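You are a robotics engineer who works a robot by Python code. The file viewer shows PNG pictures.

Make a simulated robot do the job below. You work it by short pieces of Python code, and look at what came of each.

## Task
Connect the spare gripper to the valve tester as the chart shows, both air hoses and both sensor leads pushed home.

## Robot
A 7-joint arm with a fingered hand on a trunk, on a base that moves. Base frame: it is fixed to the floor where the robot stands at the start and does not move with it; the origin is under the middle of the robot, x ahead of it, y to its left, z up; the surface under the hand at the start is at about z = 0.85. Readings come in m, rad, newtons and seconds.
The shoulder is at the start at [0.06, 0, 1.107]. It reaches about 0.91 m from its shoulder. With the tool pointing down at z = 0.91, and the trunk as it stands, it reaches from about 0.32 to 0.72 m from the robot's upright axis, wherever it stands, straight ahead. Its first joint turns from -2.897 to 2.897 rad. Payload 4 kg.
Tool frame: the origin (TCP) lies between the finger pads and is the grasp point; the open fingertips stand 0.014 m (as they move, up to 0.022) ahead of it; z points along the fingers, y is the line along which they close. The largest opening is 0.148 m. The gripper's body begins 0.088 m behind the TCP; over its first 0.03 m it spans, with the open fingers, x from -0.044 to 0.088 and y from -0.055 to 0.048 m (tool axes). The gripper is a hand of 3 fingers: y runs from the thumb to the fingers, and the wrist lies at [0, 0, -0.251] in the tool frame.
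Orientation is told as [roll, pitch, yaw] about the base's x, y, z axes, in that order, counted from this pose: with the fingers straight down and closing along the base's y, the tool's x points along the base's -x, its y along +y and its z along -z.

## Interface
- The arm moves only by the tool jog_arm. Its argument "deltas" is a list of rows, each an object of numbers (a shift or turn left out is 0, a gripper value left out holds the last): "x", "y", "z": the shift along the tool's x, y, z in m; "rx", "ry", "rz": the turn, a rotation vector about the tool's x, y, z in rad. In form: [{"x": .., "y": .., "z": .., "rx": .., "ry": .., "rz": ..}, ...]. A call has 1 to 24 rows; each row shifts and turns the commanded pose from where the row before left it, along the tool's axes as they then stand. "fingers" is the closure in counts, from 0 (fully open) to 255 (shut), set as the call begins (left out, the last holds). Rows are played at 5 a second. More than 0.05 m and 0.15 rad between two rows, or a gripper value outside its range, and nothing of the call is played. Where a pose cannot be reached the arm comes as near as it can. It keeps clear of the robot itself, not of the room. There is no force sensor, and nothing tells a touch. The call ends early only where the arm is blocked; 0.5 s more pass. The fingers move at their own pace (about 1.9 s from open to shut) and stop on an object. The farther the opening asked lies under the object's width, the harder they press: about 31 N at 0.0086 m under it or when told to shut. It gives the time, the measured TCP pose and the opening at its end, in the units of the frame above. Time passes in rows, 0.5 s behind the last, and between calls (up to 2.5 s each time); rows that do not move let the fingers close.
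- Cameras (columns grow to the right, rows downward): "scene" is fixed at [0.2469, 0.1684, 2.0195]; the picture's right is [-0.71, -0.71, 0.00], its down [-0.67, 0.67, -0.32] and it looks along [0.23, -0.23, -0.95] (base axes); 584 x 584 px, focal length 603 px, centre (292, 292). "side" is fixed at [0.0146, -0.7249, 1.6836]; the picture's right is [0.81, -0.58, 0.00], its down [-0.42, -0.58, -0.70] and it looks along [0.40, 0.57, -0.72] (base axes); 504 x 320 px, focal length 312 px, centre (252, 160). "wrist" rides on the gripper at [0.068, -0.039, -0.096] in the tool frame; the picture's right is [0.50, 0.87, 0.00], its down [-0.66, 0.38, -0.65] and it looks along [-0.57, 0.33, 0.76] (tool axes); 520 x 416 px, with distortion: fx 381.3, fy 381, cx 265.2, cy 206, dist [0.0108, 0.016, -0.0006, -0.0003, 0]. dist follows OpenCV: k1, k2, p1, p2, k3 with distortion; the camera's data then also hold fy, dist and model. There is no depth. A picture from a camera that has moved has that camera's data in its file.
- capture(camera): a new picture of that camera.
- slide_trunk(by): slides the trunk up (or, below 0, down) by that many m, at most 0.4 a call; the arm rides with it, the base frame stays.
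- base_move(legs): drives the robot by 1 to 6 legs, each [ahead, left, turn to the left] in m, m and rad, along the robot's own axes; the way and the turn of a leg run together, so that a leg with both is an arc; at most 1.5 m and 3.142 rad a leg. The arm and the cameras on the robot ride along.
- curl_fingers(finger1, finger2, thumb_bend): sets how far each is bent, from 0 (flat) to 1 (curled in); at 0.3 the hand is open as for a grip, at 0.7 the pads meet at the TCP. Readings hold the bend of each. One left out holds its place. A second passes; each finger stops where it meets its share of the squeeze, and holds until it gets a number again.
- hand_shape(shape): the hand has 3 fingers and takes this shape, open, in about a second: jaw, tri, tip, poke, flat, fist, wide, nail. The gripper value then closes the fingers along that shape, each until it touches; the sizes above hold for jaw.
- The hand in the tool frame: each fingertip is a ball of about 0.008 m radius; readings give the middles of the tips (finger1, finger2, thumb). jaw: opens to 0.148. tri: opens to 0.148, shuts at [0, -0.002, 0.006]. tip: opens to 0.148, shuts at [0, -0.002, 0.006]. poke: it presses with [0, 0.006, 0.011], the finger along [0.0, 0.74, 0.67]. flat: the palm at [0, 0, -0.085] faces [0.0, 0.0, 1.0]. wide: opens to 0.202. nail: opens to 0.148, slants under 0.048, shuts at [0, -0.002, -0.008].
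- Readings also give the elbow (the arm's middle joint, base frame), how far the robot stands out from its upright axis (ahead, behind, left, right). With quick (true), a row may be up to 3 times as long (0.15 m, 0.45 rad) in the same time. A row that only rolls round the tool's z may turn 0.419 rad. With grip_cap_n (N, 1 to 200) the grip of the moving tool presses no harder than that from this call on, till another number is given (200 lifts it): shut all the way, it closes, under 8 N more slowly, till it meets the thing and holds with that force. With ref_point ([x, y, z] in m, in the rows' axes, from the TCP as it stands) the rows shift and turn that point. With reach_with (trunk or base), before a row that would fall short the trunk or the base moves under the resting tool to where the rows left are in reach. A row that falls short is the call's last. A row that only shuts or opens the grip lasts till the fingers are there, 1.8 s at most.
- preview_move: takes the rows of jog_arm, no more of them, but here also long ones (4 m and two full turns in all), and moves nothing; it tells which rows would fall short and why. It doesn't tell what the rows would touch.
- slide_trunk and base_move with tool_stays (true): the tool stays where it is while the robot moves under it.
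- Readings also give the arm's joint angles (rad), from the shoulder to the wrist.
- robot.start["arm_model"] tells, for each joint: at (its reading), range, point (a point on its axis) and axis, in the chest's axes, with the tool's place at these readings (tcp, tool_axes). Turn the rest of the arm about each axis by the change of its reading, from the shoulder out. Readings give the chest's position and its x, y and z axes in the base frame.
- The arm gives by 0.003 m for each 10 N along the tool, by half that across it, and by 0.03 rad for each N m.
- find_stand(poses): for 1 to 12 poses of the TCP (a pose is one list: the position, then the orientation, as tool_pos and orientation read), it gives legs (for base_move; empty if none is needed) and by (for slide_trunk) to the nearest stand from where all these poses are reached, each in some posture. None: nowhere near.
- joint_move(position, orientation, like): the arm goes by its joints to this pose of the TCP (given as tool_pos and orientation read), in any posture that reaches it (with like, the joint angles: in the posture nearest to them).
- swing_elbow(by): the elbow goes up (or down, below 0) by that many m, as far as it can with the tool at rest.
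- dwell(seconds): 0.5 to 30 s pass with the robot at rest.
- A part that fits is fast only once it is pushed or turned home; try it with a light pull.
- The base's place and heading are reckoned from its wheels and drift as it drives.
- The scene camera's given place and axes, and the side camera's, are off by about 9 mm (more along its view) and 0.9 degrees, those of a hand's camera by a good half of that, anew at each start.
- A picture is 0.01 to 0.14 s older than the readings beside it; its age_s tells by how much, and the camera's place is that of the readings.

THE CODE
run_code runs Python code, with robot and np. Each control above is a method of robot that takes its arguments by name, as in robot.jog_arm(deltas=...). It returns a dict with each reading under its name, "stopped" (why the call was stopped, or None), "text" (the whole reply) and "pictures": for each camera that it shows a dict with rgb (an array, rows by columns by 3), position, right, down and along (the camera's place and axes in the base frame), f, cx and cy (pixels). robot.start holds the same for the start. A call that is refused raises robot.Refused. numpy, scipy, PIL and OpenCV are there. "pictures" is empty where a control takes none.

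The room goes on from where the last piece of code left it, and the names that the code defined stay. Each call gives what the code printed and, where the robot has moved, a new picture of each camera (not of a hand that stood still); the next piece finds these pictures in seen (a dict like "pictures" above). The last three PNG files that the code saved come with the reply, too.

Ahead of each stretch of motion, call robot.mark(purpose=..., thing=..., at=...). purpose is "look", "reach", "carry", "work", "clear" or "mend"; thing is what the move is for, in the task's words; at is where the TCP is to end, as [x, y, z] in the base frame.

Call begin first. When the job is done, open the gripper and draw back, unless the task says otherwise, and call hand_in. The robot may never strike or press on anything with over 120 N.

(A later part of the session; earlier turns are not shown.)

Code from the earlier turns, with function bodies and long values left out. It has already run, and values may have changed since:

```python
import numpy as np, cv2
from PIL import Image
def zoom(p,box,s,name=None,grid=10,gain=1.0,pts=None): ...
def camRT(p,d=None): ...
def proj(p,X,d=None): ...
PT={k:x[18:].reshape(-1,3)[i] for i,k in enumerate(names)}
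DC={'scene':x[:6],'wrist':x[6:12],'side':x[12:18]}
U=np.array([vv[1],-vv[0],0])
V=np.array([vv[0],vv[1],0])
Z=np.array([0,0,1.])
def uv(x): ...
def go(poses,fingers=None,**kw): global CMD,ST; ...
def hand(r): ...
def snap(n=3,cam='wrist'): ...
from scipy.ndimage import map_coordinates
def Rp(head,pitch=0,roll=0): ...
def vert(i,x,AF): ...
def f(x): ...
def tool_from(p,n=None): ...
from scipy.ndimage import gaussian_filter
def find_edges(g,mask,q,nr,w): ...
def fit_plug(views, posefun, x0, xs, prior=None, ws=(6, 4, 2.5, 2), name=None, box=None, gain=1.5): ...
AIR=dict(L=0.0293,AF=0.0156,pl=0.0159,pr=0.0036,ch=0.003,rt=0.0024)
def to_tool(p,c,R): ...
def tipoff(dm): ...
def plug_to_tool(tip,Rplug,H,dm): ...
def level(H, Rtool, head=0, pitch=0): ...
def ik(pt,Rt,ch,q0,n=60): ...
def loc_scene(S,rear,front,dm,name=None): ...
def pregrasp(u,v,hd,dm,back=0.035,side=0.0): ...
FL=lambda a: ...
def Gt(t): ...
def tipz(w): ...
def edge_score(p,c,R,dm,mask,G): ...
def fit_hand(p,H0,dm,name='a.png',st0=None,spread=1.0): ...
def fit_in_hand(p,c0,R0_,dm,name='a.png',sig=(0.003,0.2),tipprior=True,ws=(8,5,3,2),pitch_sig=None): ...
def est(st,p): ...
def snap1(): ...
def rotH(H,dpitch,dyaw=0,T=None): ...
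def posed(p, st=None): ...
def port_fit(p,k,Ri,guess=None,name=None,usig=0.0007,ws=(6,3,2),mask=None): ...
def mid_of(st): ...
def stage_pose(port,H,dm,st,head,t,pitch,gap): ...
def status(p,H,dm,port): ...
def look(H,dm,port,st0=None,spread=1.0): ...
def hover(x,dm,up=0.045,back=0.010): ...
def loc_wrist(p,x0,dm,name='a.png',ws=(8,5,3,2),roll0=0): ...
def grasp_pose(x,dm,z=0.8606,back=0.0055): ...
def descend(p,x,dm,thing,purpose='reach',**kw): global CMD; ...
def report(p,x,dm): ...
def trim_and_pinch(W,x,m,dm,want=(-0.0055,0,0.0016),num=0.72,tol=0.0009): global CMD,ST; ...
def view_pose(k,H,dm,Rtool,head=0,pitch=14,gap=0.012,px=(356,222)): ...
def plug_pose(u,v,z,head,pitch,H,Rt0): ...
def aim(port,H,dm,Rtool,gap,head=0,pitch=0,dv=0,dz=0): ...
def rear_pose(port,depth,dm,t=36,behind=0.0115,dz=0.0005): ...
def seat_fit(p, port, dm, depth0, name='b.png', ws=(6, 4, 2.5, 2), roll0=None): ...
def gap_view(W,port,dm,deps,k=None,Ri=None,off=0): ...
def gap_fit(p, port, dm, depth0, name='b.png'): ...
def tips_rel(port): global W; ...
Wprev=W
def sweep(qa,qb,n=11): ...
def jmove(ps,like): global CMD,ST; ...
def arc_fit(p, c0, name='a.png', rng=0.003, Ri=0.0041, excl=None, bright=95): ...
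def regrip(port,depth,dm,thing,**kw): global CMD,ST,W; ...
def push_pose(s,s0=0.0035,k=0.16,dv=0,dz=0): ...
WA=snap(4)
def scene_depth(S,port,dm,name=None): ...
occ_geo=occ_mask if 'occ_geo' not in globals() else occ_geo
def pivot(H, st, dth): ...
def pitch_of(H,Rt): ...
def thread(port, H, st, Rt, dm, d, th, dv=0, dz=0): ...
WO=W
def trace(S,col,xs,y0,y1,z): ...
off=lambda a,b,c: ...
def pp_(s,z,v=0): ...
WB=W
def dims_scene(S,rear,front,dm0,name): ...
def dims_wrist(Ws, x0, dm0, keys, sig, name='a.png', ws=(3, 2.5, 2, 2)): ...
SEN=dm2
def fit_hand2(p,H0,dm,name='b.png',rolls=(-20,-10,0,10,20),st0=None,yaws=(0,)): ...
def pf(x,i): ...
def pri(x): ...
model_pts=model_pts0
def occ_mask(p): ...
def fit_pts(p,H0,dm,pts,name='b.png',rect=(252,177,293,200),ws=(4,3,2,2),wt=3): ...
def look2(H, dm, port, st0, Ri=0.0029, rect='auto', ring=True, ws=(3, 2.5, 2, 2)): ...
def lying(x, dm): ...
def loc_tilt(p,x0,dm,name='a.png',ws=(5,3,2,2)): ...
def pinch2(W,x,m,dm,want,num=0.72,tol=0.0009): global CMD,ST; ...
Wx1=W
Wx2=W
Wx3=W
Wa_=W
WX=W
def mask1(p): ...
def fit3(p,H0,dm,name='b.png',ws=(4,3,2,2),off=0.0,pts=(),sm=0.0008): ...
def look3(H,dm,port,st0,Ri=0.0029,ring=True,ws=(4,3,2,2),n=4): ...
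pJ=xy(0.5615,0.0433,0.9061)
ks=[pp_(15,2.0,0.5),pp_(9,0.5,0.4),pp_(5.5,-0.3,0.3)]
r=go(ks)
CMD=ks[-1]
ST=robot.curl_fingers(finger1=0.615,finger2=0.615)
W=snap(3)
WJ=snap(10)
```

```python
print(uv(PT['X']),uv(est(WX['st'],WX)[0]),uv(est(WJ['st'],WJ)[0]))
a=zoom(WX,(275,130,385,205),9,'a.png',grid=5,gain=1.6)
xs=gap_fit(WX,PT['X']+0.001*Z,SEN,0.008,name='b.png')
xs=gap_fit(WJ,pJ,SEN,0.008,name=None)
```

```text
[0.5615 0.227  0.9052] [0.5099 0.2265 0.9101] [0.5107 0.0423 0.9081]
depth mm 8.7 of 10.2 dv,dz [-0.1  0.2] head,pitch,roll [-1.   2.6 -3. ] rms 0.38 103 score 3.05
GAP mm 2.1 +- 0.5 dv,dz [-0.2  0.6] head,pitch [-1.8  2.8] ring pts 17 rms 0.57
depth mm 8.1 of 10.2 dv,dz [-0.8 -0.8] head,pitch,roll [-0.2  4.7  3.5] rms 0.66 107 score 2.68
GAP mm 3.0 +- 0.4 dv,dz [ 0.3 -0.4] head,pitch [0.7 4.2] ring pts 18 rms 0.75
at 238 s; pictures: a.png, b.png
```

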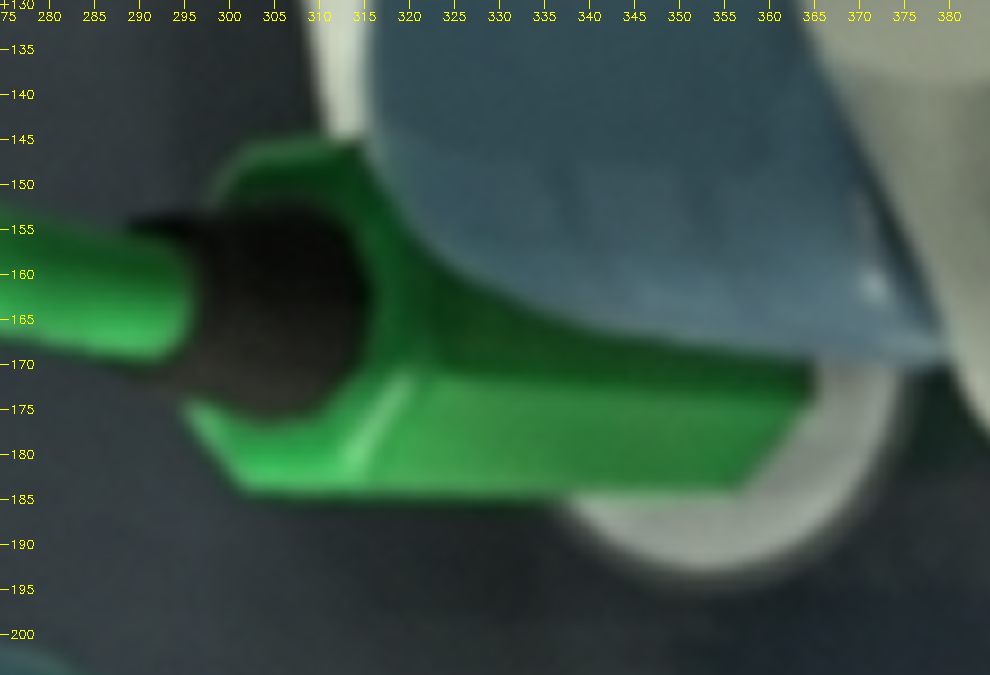

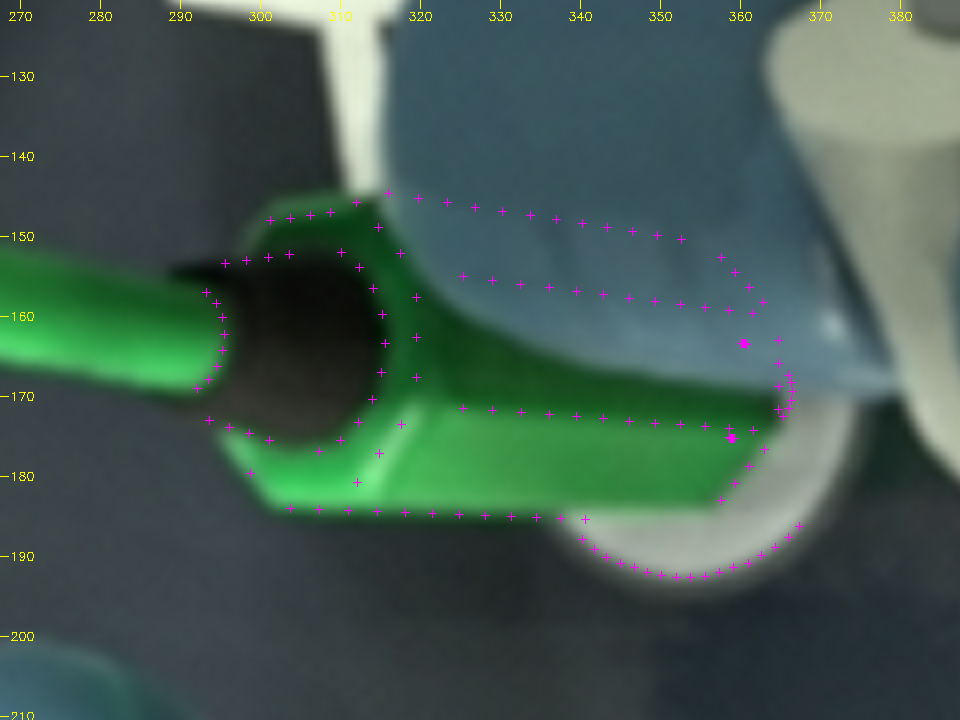

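```python
ks=[pp_(9,0.8,1.0),pp_(14,1.8,1.0),pp_(18,2.4,0.8),pp_(21.5,2.9,0.6),pp_(24,3.2,0.6)]
robot.mark(purpose='work',thing='press green sensor lead home in JAW',at=FL(ks[-1][0]))
ST=robot.curl_fingers(finger1=0.71,finger2=0.71); hand(ST); m=tips_rel(pJ)
r=go(ks); CMD=ks[-1]; hand(r); m=tips_rel(pJ)
zoom(W,(200,100,400,250),5,'a.png',grid=10,gain=1.5)
```

```text
width 0.0361 bend [0.71, 0.69, 1.0] tips [[0.0063, 0.001, 0.0054], [-0.009, 0.0036, 0.0059], [0.0001, 0.0276, -0.0388]]
tips - port [[-45.6, 5.0, -0.7], [-43.1, -10.2, 0.5]] tip y 2.3
t 240.9 stopped None tcp [0.521  0.0436 0.9122] err mm [-9.8  1.1  0.2] rot [-0.0031  0.0104  0.0002] q [-1.335, -0.501, -1.215, 2.018, -0.934, 0.871, 0.822]
width 0.0392 bend [0.71, 0.7, 1.0] tips [[0.0072, -0.0014, 0.0052], [-0.0085, -0.0002, 0.0038], [0.0005, 0.0299, -0.0401]]
tips - port [[-38.3, 8.0, 0.7], [-38.1, -7.7, 2.6]] tip y -0.8
at 241 s; pictures: scene, wrist, side, a.png
```

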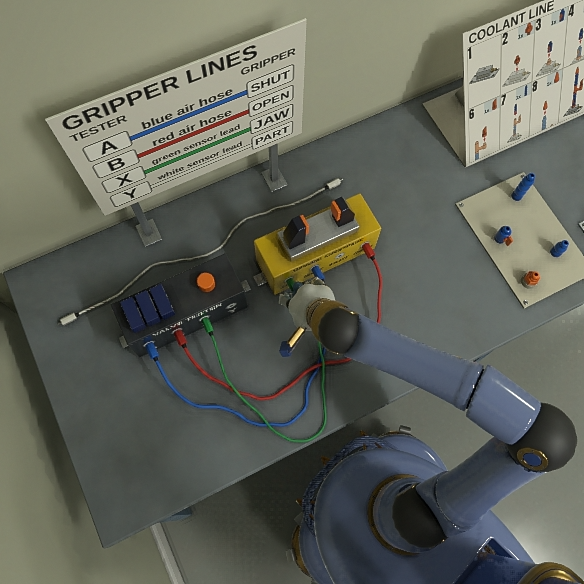

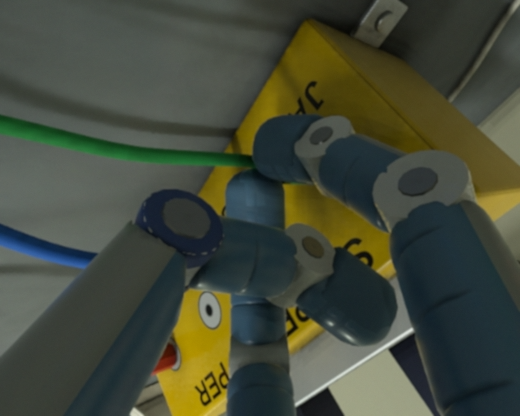

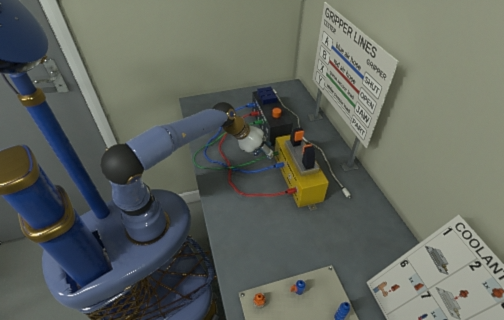

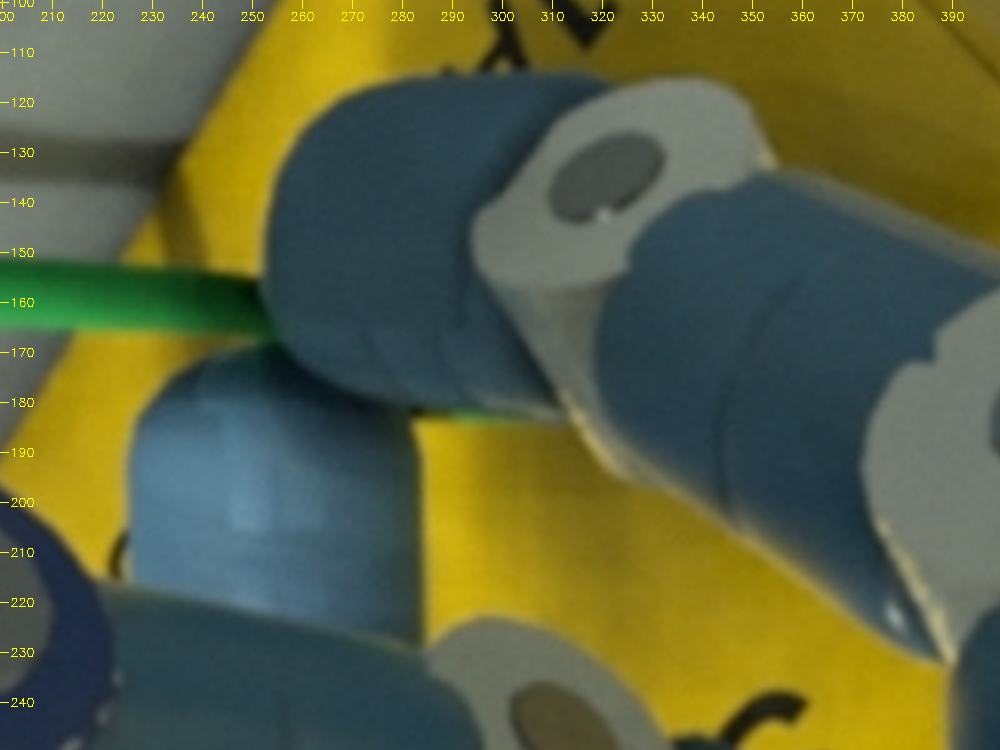

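```python
ks=[pp_(18,2.4,0.6),pp_(13,1.8,0.6),pp_(10.5,1.4,0.6)]
robot.mark(purpose='work',thing='check green sensor lead in JAW',at=FL(ks[-1][0]))
r=go(ks); CMD=ks[-1]; m=tips_rel(pJ)
ST=robot.curl_fingers(finger1=0.615,finger2=0.615); hand(ST)
WJ2=snap(6); xs=gap_fit(WJ2,pJ,SEN,0.008); print(uv(est(ST,WJ2)[0]))
a=zoom(WJ2,(270,130,380,205),9,'a.png',grid=5,gain=1.6)
```

```text
t 241.8 stopped None tcp [0.5125 0.0416 0.9124] err mm [-4.7 -1.   2.2] rot [-0.0031  0.0064 -0.0008] q [-1.278, -0.511, -1.159, 2.054, -0.946, 0.864, 0.838]
tips - port [[-39.6, 6.1, 4.0], [-39.5, -9.0, 5.1]] tip y 6.7
width 0.0379 bend [0.6, 0.61, 1.0] tips [[0.0222, 0.0125, 0.0057], [-0.0199, 0.0131, 0.0063], [-0.0001, 0.0291, -0.039]]
depth mm 9.8 of 10.2 dv,dz [-1.1  0.3] head,pitch,roll [-2.9  1.1  2.9] rms 0.72 117 score 2.60
GAP mm 1.7 +- 0.4 dv,dz [0.1 0.8] head,pitch [-2.2  0.7] ring pts 20 rms 0.83
[0.5166 0.042  0.9103]
at 243 s; pictures: scene, wrist, side, b.png, a.png
```

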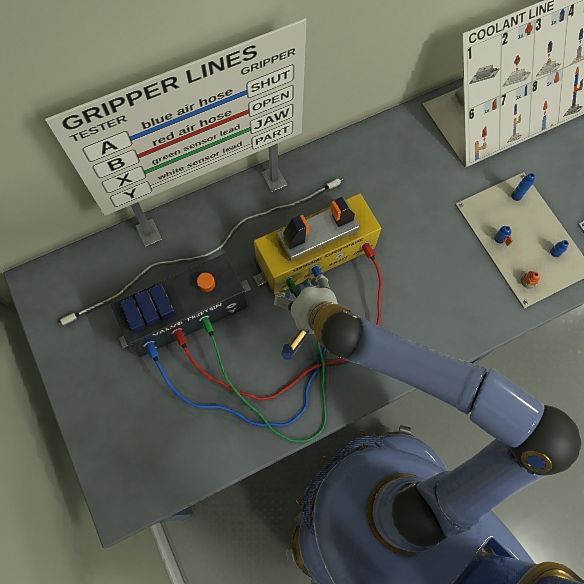

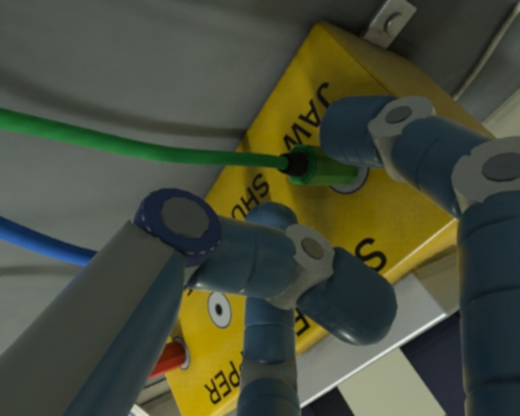

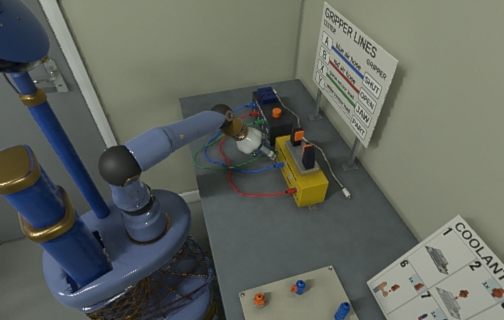

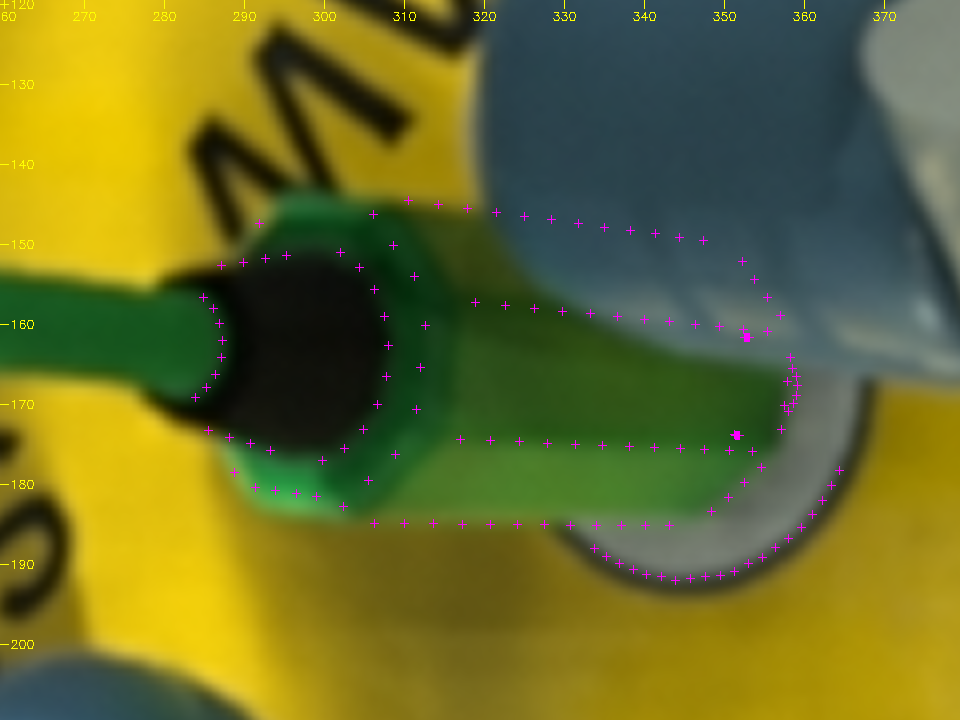

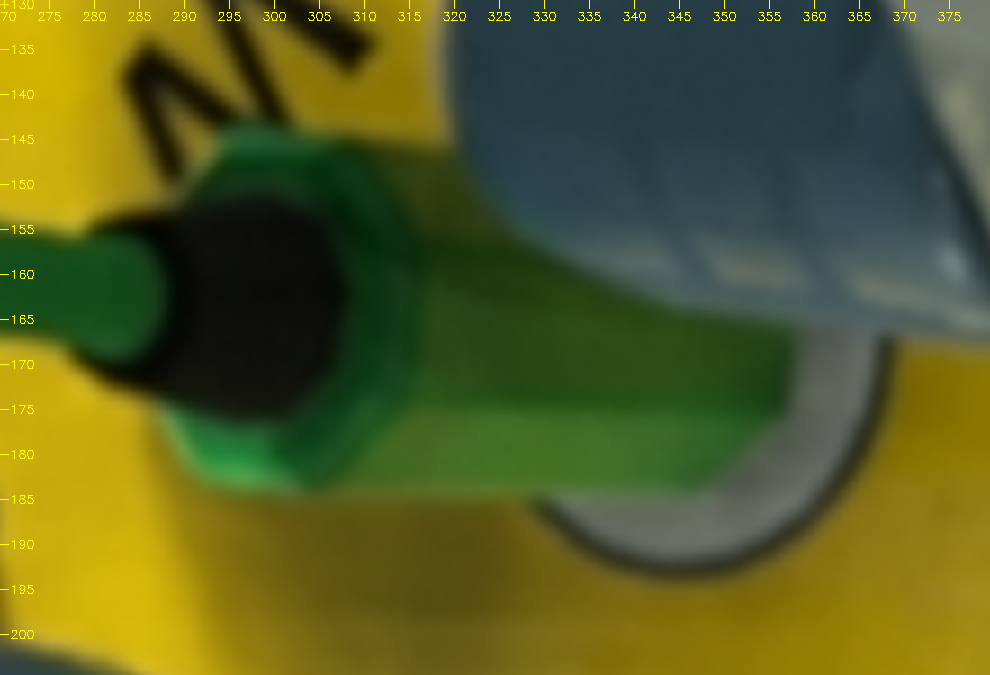

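```python
ks=[pp_(8.5,0.9,0.9),pp_(6,0.4,0.9)]
robot.mark(purpose='work',thing='light pull on green sensor lead in JAW',at=FL(ks[-1][0]))
ST=robot.curl_fingers(finger1=0.71,finger2=0.71); hand(ST); m=tips_rel(pJ)
r=go(ks); CMD=ks[-1]; hand(r); m=tips_rel(pJ)
ST=robot.curl_fingers(finger1=0.615,finger2=0.615); hand(ST)
WJ3=snap(6); xs=gap_fit(WJ3,pJ,SEN,0.008); print(uv(est(ST,WJ3)[0]))
a=zoom(WJ3,(275,130,385,205),9,'a.png',grid=5,gain=1.6)
```

```text
width 0.0376 bend [0.7, 0.69, 1.0] tips [[0.0069, 0.0027, 0.0061], [-0.0096, 0.0022, 0.0065], [-0.0001, 0.0291, -0.039]]
tips - port [[-38.8, 5.9, 1.0], [-38.9, -10.6, 0.5]] tip y 2.4
t 245.3 stopped None tcp [0.5122 0.0424 0.9082] err mm [-0.6 -0.5 -1. ] rot [-0.0011 -0.0006  0.0013] q [-1.264, -0.511, -1.145, 2.068, -0.953, 0.853, 0.85]
width 0.0369 bend [0.69, 0.68, 1.0] tips [[0.0076, 0.006, 0.0061], [-0.0079, 0.0066, 0.007], [-0.0005, 0.0274, -0.0384]]
tips - port [[-40.6, 7.0, 1.5], [-39.6, -8.5, 1.2]] tip y 6.3
width 0.0366 bend [0.61, 0.61, 1.0] tips [[0.021, 0.0128, 0.0058], [-0.0215, 0.0132, 0.0073], [-0.0004, 0.0279, -0.0376]]
depth mm 8.4 of 10.2 dv,dz [-2.   0.2] head,pitch,roll [-1.3  3.6  3.2] rms 0.73 112 score 2.66
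GAP mm 3.2 +- 0.5 dv,dz [-0.3  0.9] head,pitch [0.2 3.1] ring pts 17 rms 0.52
[0.511  0.0423 0.9091]
at 246 s; pictures: scene, wrist, side, b.png, a.png
```

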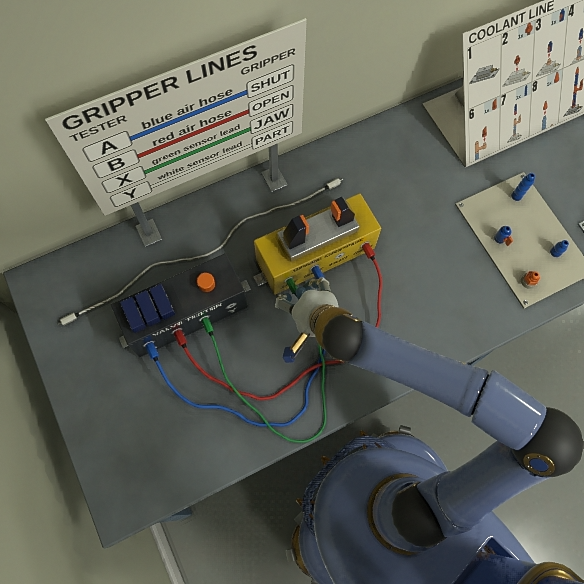

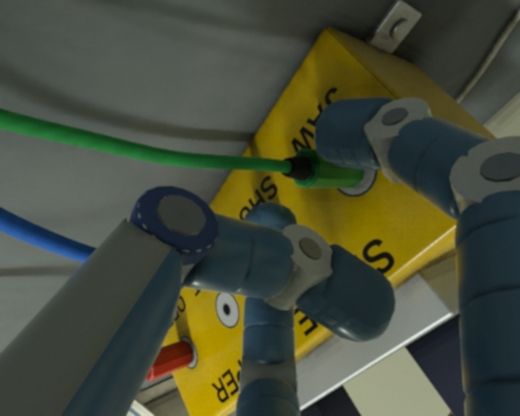

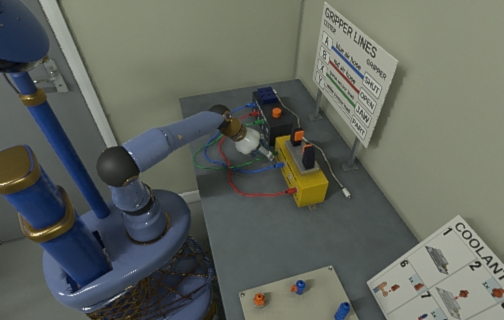

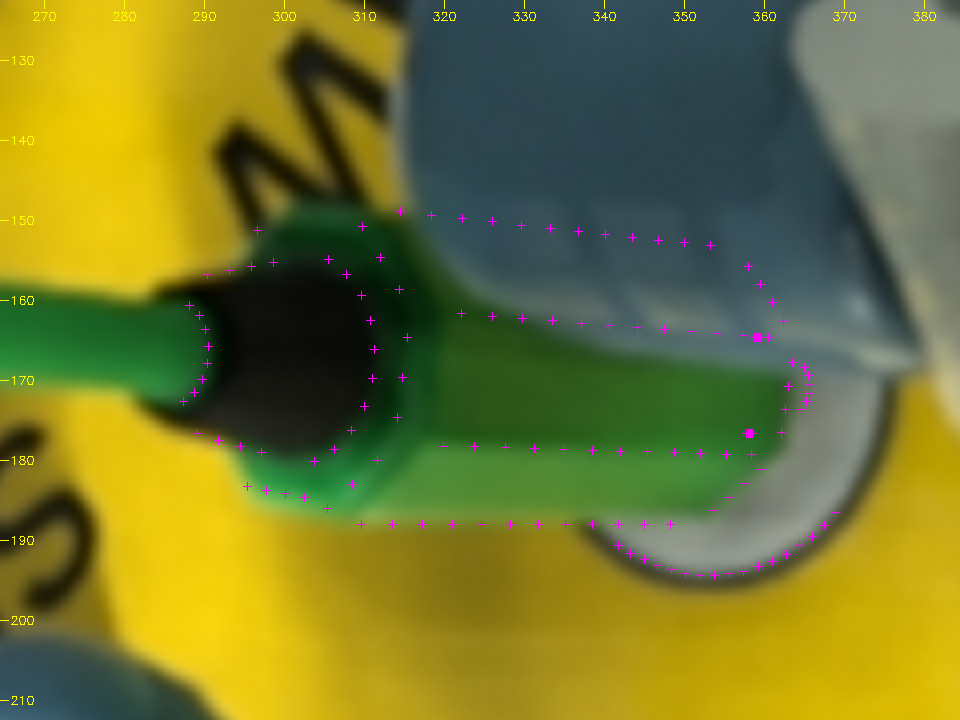

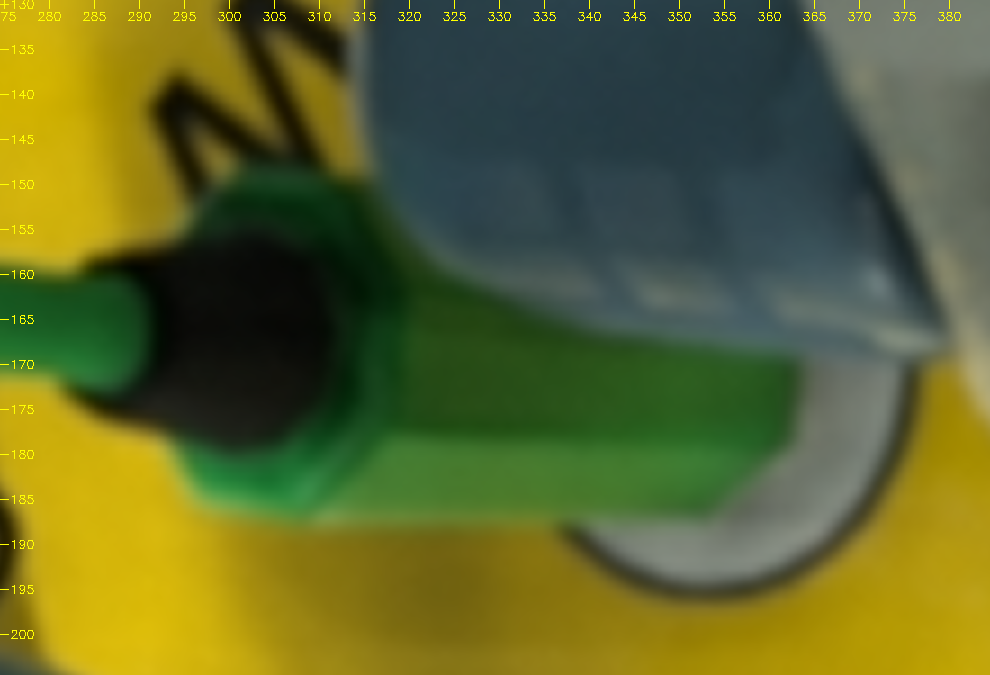

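```python
print(AIR)
ims=[]
for nm,p_,k in [('WA',WA,'A'),('WB',WB,'B'),('Wprev',Wprev,'SHUT'),('WO',WO,'OPEN')]:
    print(nm); xs=gap_fit(p_,PT[k]+0.001*Z,AIR,AIR['pl']-0.002,name=None)
    w=proj(posed(p_),PT[k]+0.001*Z,DC['wrist']); ims.append(zoom(p_,(int(w[0])-80,int(w[1])-40,int(w[0])+30,int(w[1])+35),5,None,10,1.8))
Image.fromarray(np.vstack([np.hstack(ims[:2]),np.hstack(ims[2:])])).save('a.png')
ims=[]
for nm,p_ in [('Wx1',Wx1),('Wx2',Wx2),('Wx3',Wx3),('Wa_',Wa_)]:
    w=proj(posed(p_),PT['X']+0.001*Z,DC['wrist']); ims.append(zoom(p_,(int(w[0])-110,int(w[1])-50,int(w[0])+30,int(w[1])+35),4,None,10,1.8)); print(nm,uv(est(p_['st'],p_)[0]),p_['st']['fingertips'])
Image.fromarray(np.vstack([np.hstack(ims[:2]),np.hstack(ims[2:])])).save('b.png')
```

```text
{'L': 0.0293, 'AF': 0.0156, 'pl': 0.0159, 'pr': 0.0036, 'ch': 0.003, 'rt': 0.0024, 'bl': np.float64(0.0069896903027377), 'br': np.float64(0.0045340005169190525), 'cr': np.float64(0.002954520280508206), 'rc': np.float64(0.0001993201366905451), 'b0': np.float64(-0.0008558511140670315), 'AFr': np.float64(0.013672303319370933), 'b2': np.float64(0.003226636665117135)}
WA
depth mm 11.5 of 15.9 dv,dz [1.  0.7] head,pitch,roll [-1.1  0.5  1.1] rms 0.76 120 score 3.04
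GAP mm 2.5 +- 0.4 dv,dz [0.7 0.1] head,pitch [0.3 1.4] ring pts 16 rms 0.64
WB
depth mm 13.1 of 15.9 dv,dz [-0.8 -0.2] head,pitch,roll [-0.2  1.8 -3. ] rms 0.64 111 score 3.00
GAP mm 2.7 +- 0.4 dv,dz [-0.  -0.4] head,pitch [1.2 1.6] ring pts 14 rms 0.64
Wprev
depth mm 14.5 of 15.9 dv,dz [-1.4  0.4] head,pitch,roll [-0.6  2.1 -2.8] rms 0.48 107 score 2.89
GAP mm 2.3 +- 0.4 dv,dz [-0.2  0.6] head,pitch [0.7 1.4] ring pts 15 rms 0.52
WO
depth mm 15.4 of 15.9 dv,dz [-1.  -0.1] head,pitch,roll [0.7 2.7 1.3] rms 0.61 112 score 2.92
GAP mm 2.2 +- 0.5 dv,dz [-0.3  0.8] head,pitch [0.1 2.5] ring pts 17 rms 0.70
Wx1 [0.5284 0.2247 0.9124] [[0.0121, 0.0017, 0.0071], [-0.0103, 0.0015, 0.0064], [-0.0005, 0.0278, -0.0404]]
Wx2 [0.529  0.2255 0.9115] [[0.0121, 0.001, 0.0067], [-0.0088, -0.0009, 0.0059], [-0.0005, 0.0278, -0.0404]]
Wx3 [0.5307 0.2257 0.9146] [[0.0121, 0.001, 0.0067], [-0.0092, 0.0001, 0.0045], [-0.0005, 0.0278, -0.0404]]
Wa_ [0.5045 0.2269 0.9126] [[0.0082, 0.0052, 0.0061], [-0.0094, 0.0046, 0.0064], [0.0003, 0.0285, -0.039]]
at 246 s; pictures: a.png, b.png
```

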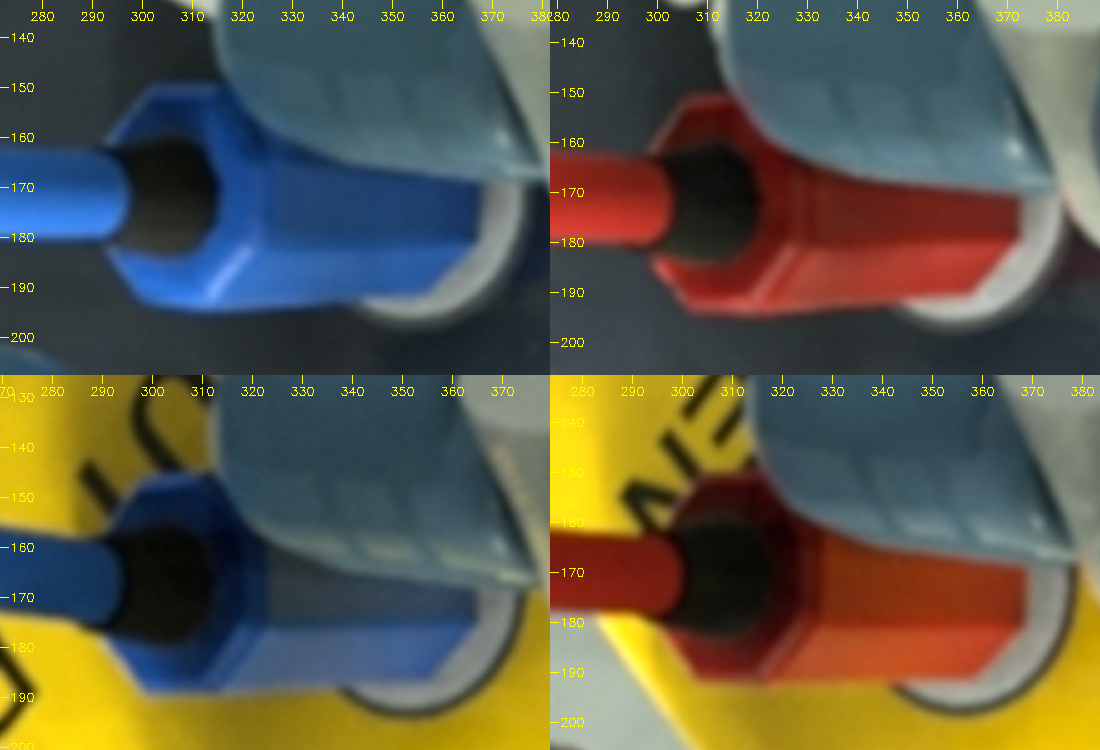

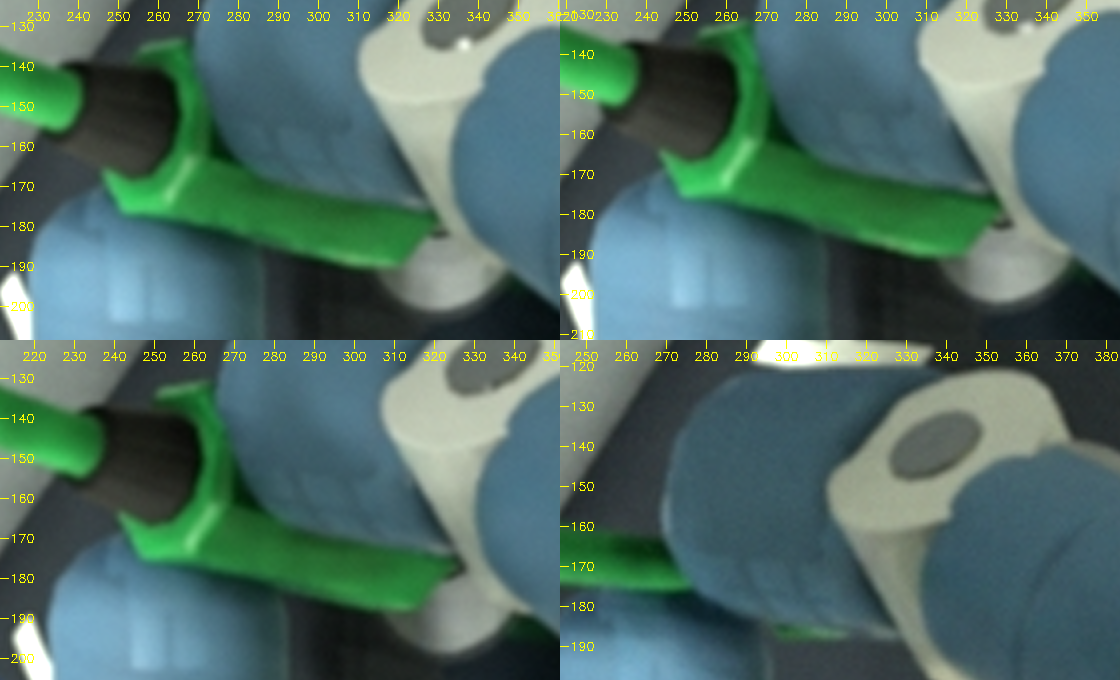

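```python
def mask_open(p):
    # finger 1 (blue-grey) in front of the plug, by colour and by its geometric outline
    I=gaussian_filter(p['rgbf'],(0.6,0.6,0)); R_,G_,B_=I[...,0],I[...,1],I[...,2]
    blue=((B_>R_*1.12)&(B_>G_*0.85)&(B_>22)).astype(np.uint8)&occ_geo(p)
    return cv2.dilate(cv2.morphologyEx(blue,cv2.MORPH_CLOSE,np.ones((7,7),np.uint8)),np.ones((5,5),np.uint8))
def gap2(p,port,dm,x0=None,piv=0.004,name=None,mask=None,fix=None):
    q=posed(p); d=DC['wrist']; mask=mask_open(p) if mask is None else mask
    an=np.linspace(0,2*np.pi,120,endpoint=False); circ=np.outer(np.cos(an),V)+np.outer(np.sin(an),Z); tan=-np.outer(np.sin(an),V)+np.outer(np.cos(an),Z)
    def pf(x,i):
        R=Rp(x[3],x[4],x[5]); return port+piv*U+x[1]*V+x[2]*Z+R[:,0]*(x[0]-piv-dm['pl']-dm['L']/2),R,dm
    x=np.array(x0,float)
    for it in range(3):
        c,R,_=pf(x,0); hull=cv2.convexHull(proj(q,np.array([c+R@vert(i,s*dm['L']/2,dm['AF']+0.001) for i in range(8) for s in(1,-1)]),d).astype(np.int32)); m2=mask.copy(); cv2.fillPoly(m2,[hull],1)
        pc=port+x[1]*V+x[2]*Z; qq=proj(q,pc+circ*0.0099,d); tg=proj(q,pc+circ*0.0099+tan*1e-4,d)-qq; tg/=np.linalg.norm(tg,axis=1)[:,None]; nr=np.c_[-tg[:,1],tg[:,0]]
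        nr*=np.sign(((qq-proj(q,pc,d))*nr).sum(1))[:,None]
        ss=np.arange(-3,3.01,0.1); g=p['rgbf'][:,:,2]; E=[]
        for a,n_ in zip(qq,nr):
            pr=map_coordinates(g,[a[1]+ss*n_[1],a[0]+ss*n_[0]],order=3,mode='nearest'); E.append(a+n_*ss[np.argmin(np.gradient(pr)[3:-3])+3])
        E=np.array(E); ins=lambda Q:m2[np.clip(Q[:,1].astype(int),0,415),np.clip(Q[:,0].astype(int),0,519)]==0; ok=ins(E)&ins(qq)
        pri=lambda x:[x[1]/0.003,x[2]/0.003,x[3]/8,x[4]/8]*4+list((((proj(q,port+x[1]*V+x[2]*Z+circ*0.0099,d)-E)*nr).sum(1)/0.4)[ok])+([] if fix is None else [(dm['pl']-x[0]-fix)/0.0002]*30)
        x,sd,rms,n=fit_plug([(p,q,d,mask)],pf,x,[1e-3]*3+[1,1,1],prior=pri,ws=(2.5,2))
    c,R,_=pf(x,0); P_=model_pts(dm,R.T@(camRT(q,d)[1]-c))[0]; w=proj(q,c,d)
    b=zoom(p,(int(w[0])-55,int(w[1])-35,int(w[0])+50,int(w[1])+35),7,name,10,1.8,pts=np.vstack([proj(q,c+P_@R.T,d),E[ok]]))
    print('GAP mm %.1f +- %.1f'%((dm['pl']-x[0])*1e3,sd[0]*1e3),'dv,dz',np.round(x[1:3]*1e3,1),'head,pitch,roll',np.round(x[3:6],1),'ring pts',ok.sum(),'rms %.3f'%rms,n); return x,b
ims=[]
for nm,p_,po,x0 in [('WJ',WJ,pJ,[.0072,.0003,-.0004,.7,4.2,3]),('WJ2',WJ2,pJ,[.0085,.0001,.0008,-2.2,.7,3]),('WJ3',WJ3,pJ,[.007,-.0003,.0009,.2,3.1,3]),('WX',WX,PT['X']+0.001*Z,[.0081,-.0002,.0006,-1.8,2.8,-3])]:
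    print(nm)
    for piv in (0,0.004): x,b=gap2(p_,po,SEN,x0,piv)
    ims.append(b)
    for fx in (0.001,0.002,0.003): gap2(p_,po,SEN,x,0.004,fix=fx)
Image.fromarray(np.vstack([np.hstack(ims[:2]),np.hstack(ims[2:])])).save('a.png')
```

```text
WJ
GAP mm 2.9 +- 0.3 dv,dz [ 0.4 -0.4] head,pitch,roll [0.9 4.3 5.3] ring pts 43 rms 0.617 129
GAP mm 2.4 +- 0.4 dv,dz [ 0.4 -0.4] head,pitch,roll [1.2 4.3 5.9] ring pts 43 rms 0.698 133
GAP mm 1.0 +- 0.0 dv,dz [ 0.3 -0.4] head,pitch,roll [2.5 5.8 6.1] ring pts 43 rms 0.667 165
GAP mm 2.0 +- 0.0 dv,dz [ 0.4 -0.4] head,pitch,roll [1.6 4.8 5.9] ring pts 43 rms 0.619 162
GAP mm 3.0 +- 0.0 dv,dz [ 0.4 -0.4] head,pitch,roll [0.7 3.8 5.8] ring pts 43 rms 0.663 164
WJ2
GAP mm 2.0 +- 0.3 dv,dz [0.1 0.8] head,pitch,roll [-2.3  0.4  4.9] ring pts 40 rms 0.617 134
GAP mm 2.1 +- 0.3 dv,dz [0.1 0.8] head,pitch,roll [-2.1  0.3  5.7] ring pts 40 rms 0.601 134
GAP mm 1.0 +- 0.0 dv,dz [0.1 0.8] head,pitch,roll [-1.3  1.2  5.6] ring pts 40 rms 0.578 163
GAP mm 2.0 +- 0.0 dv,dz [0.1 0.8] head,pitch,roll [-2.1  0.4  5.6] ring pts 40 rms 0.543 164
GAP mm 3.0 +- 0.0 dv,dz [0.1 0.9] head,pitch,roll [-2.7 -0.4  5.2] ring pts 40 rms 0.641 163
WJ3
GAP mm 3.6 +- 0.3 dv,dz [-0.3  0.9] head,pitch,roll [-0.1  2.8  6.4] ring pts 42 rms 0.519 136
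GAP mm 3.3 +- 0.4 dv,dz [-0.3  0.9] head,pitch,roll [0.1 2.8 7. ] ring pts 42 rms 0.571 140
GAP mm 1.0 +- 0.0 dv,dz [-0.3  0.9] head,pitch,roll [2.1 4.8 7.4] ring pts 42 rms 0.556 162
GAP mm 2.0 +- 0.0 dv,dz [-0.3  0.9] head,pitch,roll [1.2 3.9 7.3] ring pts 42 rms 0.509 162
GAP mm 3.0 +- 0.0 dv,dz [-0.3  0.9] head,pitch,roll [0.4 3.  7. ] ring pts 42 rms 0.477 169
WX
GAP mm 2.1 +- 0.4 dv,dz [-0.2  0.6] head,pitch,roll [-1.8  2.8 -3.7] ring pts 35 rms 0.516 122
GAP mm 1.8 +- 0.4 dv,dz [-0.2  0.6] head,pitch,roll [-1.4  2.8 -3.3] ring pts 35 rms 0.447 122
GAP mm 1.0 +- 0.0 dv,dz [-0.2  0.6] head,pitch,roll [-0.8  3.5 -3.1] ring pts 35 rms 0.413 152
GAP mm 2.0 +- 0.0 dv,dz [-0.2  0.6] head,pitch,roll [-1.6  2.6 -3.3] ring pts 35 rms 0.403 152
GAP mm 3.0 +- 0.0 dv,dz [-0.2  0.6] head,pitch,roll [-2.3  1.7 -3.2] ring pts 35 rms 0.433 152
at 246 s; pictures: a.png
```

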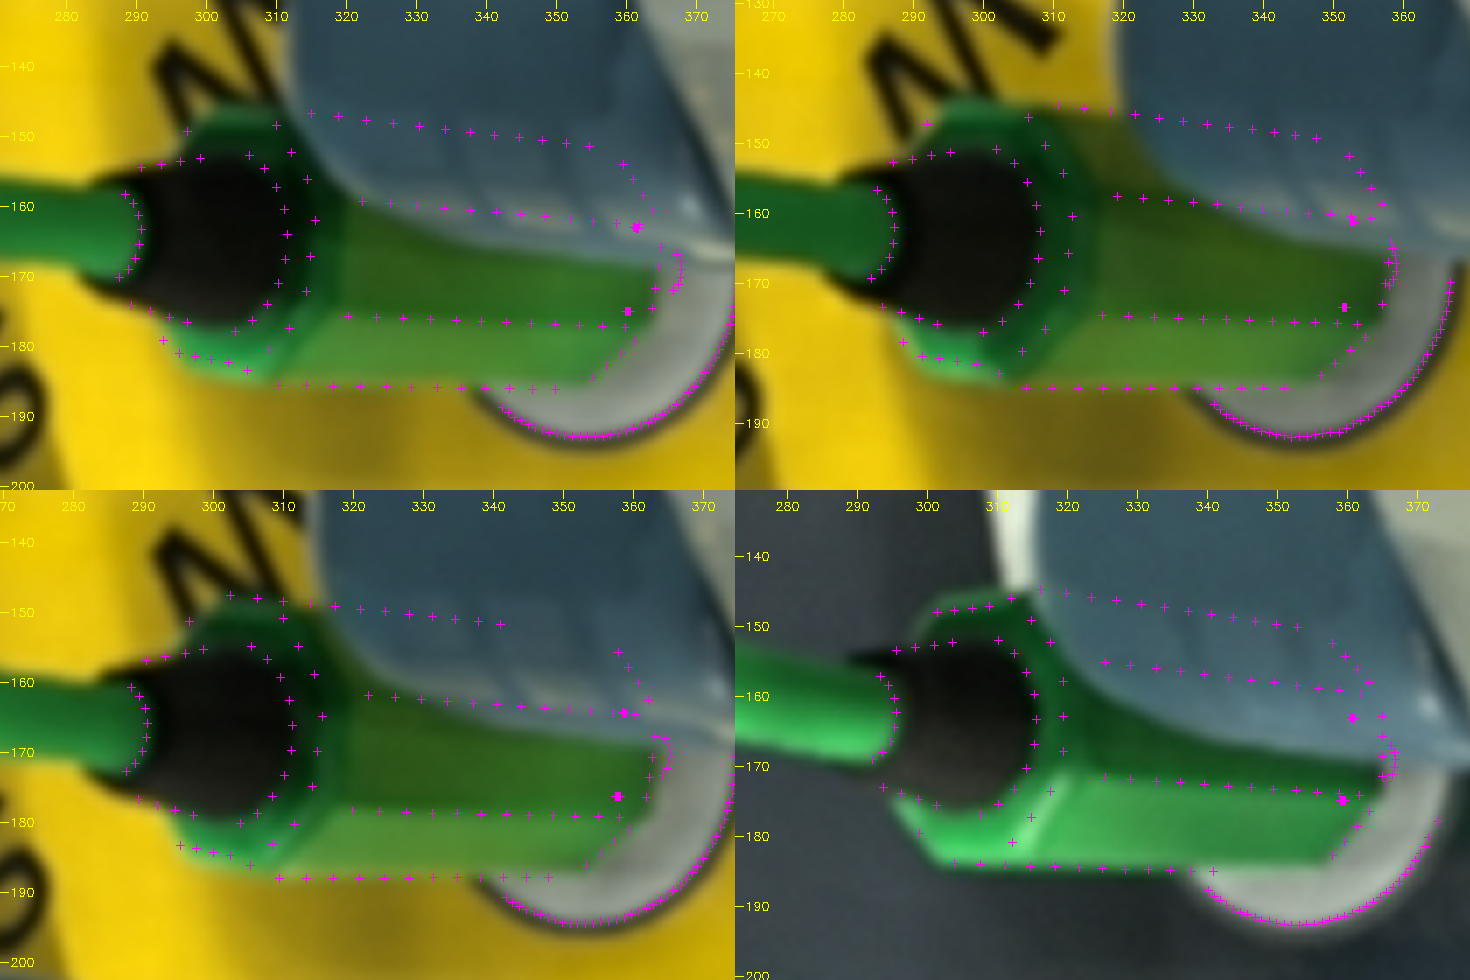

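```python
ks=[pp_(10,1.0,1.0),pp_(15,2.0,1.0),pp_(19,2.6,0.8),pp_(21,2.8,0.8),pp_(21,2.8,0.8)]
robot.mark(purpose='work',thing='press green sensor lead home in JAW',at=FL(ks[-1][0]))
ST=robot.curl_fingers(finger1=0.71,finger2=0.71); hand(ST)
r=go(ks); CMD=ks[-1]; hand(r); m=tips_rel(pJ)
ks=[pp_(16,1.2,0.9),pp_(12.5,0.2,1.0)]
robot.mark(purpose='clear',thing='green sensor lead in JAW',at=FL(ks[-1][0]))
r=go(ks); CMD=ks[-1]; m=tips_rel(pJ)
ST=robot.curl_fingers(finger1=0.61,finger2=0.61); hand(ST)
WJ4=snap(6); xs=gap_fit(WJ4,pJ,SEN,0.008,name=None); x,b=gap2(WJ4,pJ,SEN,xs,name='b.png'); print(uv(est(ST,WJ4)[0]))
```

```text
width 0.0361 bend [0.7, 0.7, 1.0] tips [[0.0072, 0.0029, 0.0052], [-0.0078, 0.0034, 0.005], [-0.0001, 0.0281, -0.0395]]
t 248.8 stopped None tcp [0.5195 0.0438 0.912 ] err mm [-8.3  1.   0.4] rot [-0.0041  0.0054  0.0022] q [-1.326, -0.508, -1.203, 2.028, -0.946, 0.869, 0.831]
width 0.0389 bend [0.71, 0.72, 1.0] tips [[0.0076, -0.0025, 0.0032], [-0.007, -0.0031, 0.004], [0.0, 0.0284, -0.0405]]
tips - port [[-41.4, 7.6, 2.0], [-41.4, -7.1, 1.1]] tip y -2.8
t 249.6 stopped None tcp [0.5142 0.0438 0.9099] err mm [-5.1  0.9  0.9] rot [-0.0011  0.0044  0.0012] q [-1.285, -0.513, -1.162, 2.058, -0.953, 0.862, 0.846]
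tips - port [[-42.0, 7.2, 1.6], [-42.4, -8.2, 1.2]] tip y 2.8
width 0.0365 bend [0.61, 0.61, 1.0] tips [[0.0218, 0.0122, 0.006], [-0.0219, 0.0121, 0.006], [0.0001, 0.0282, -0.0382]]
depth mm 8.5 of 10.2 dv,dz [-1.4  0.4] head,pitch,roll [0.3 0.7 7.6] rms 0.68 119 score 2.68
GAP mm 2.0 +- 0.4 dv,dz [-1.   0.6] head,pitch [0.7 0.7] ring pts 19 rms 0.67
GAP mm 2.7 +- 0.3 dv,dz [-1.   0.6] head,pitch,roll [0.1 0.  8.6] ring pts 38 rms 0.724 144
[0.5155 0.0426 0.9102]
at 251 s; pictures: scene, wrist, side, b.png
```

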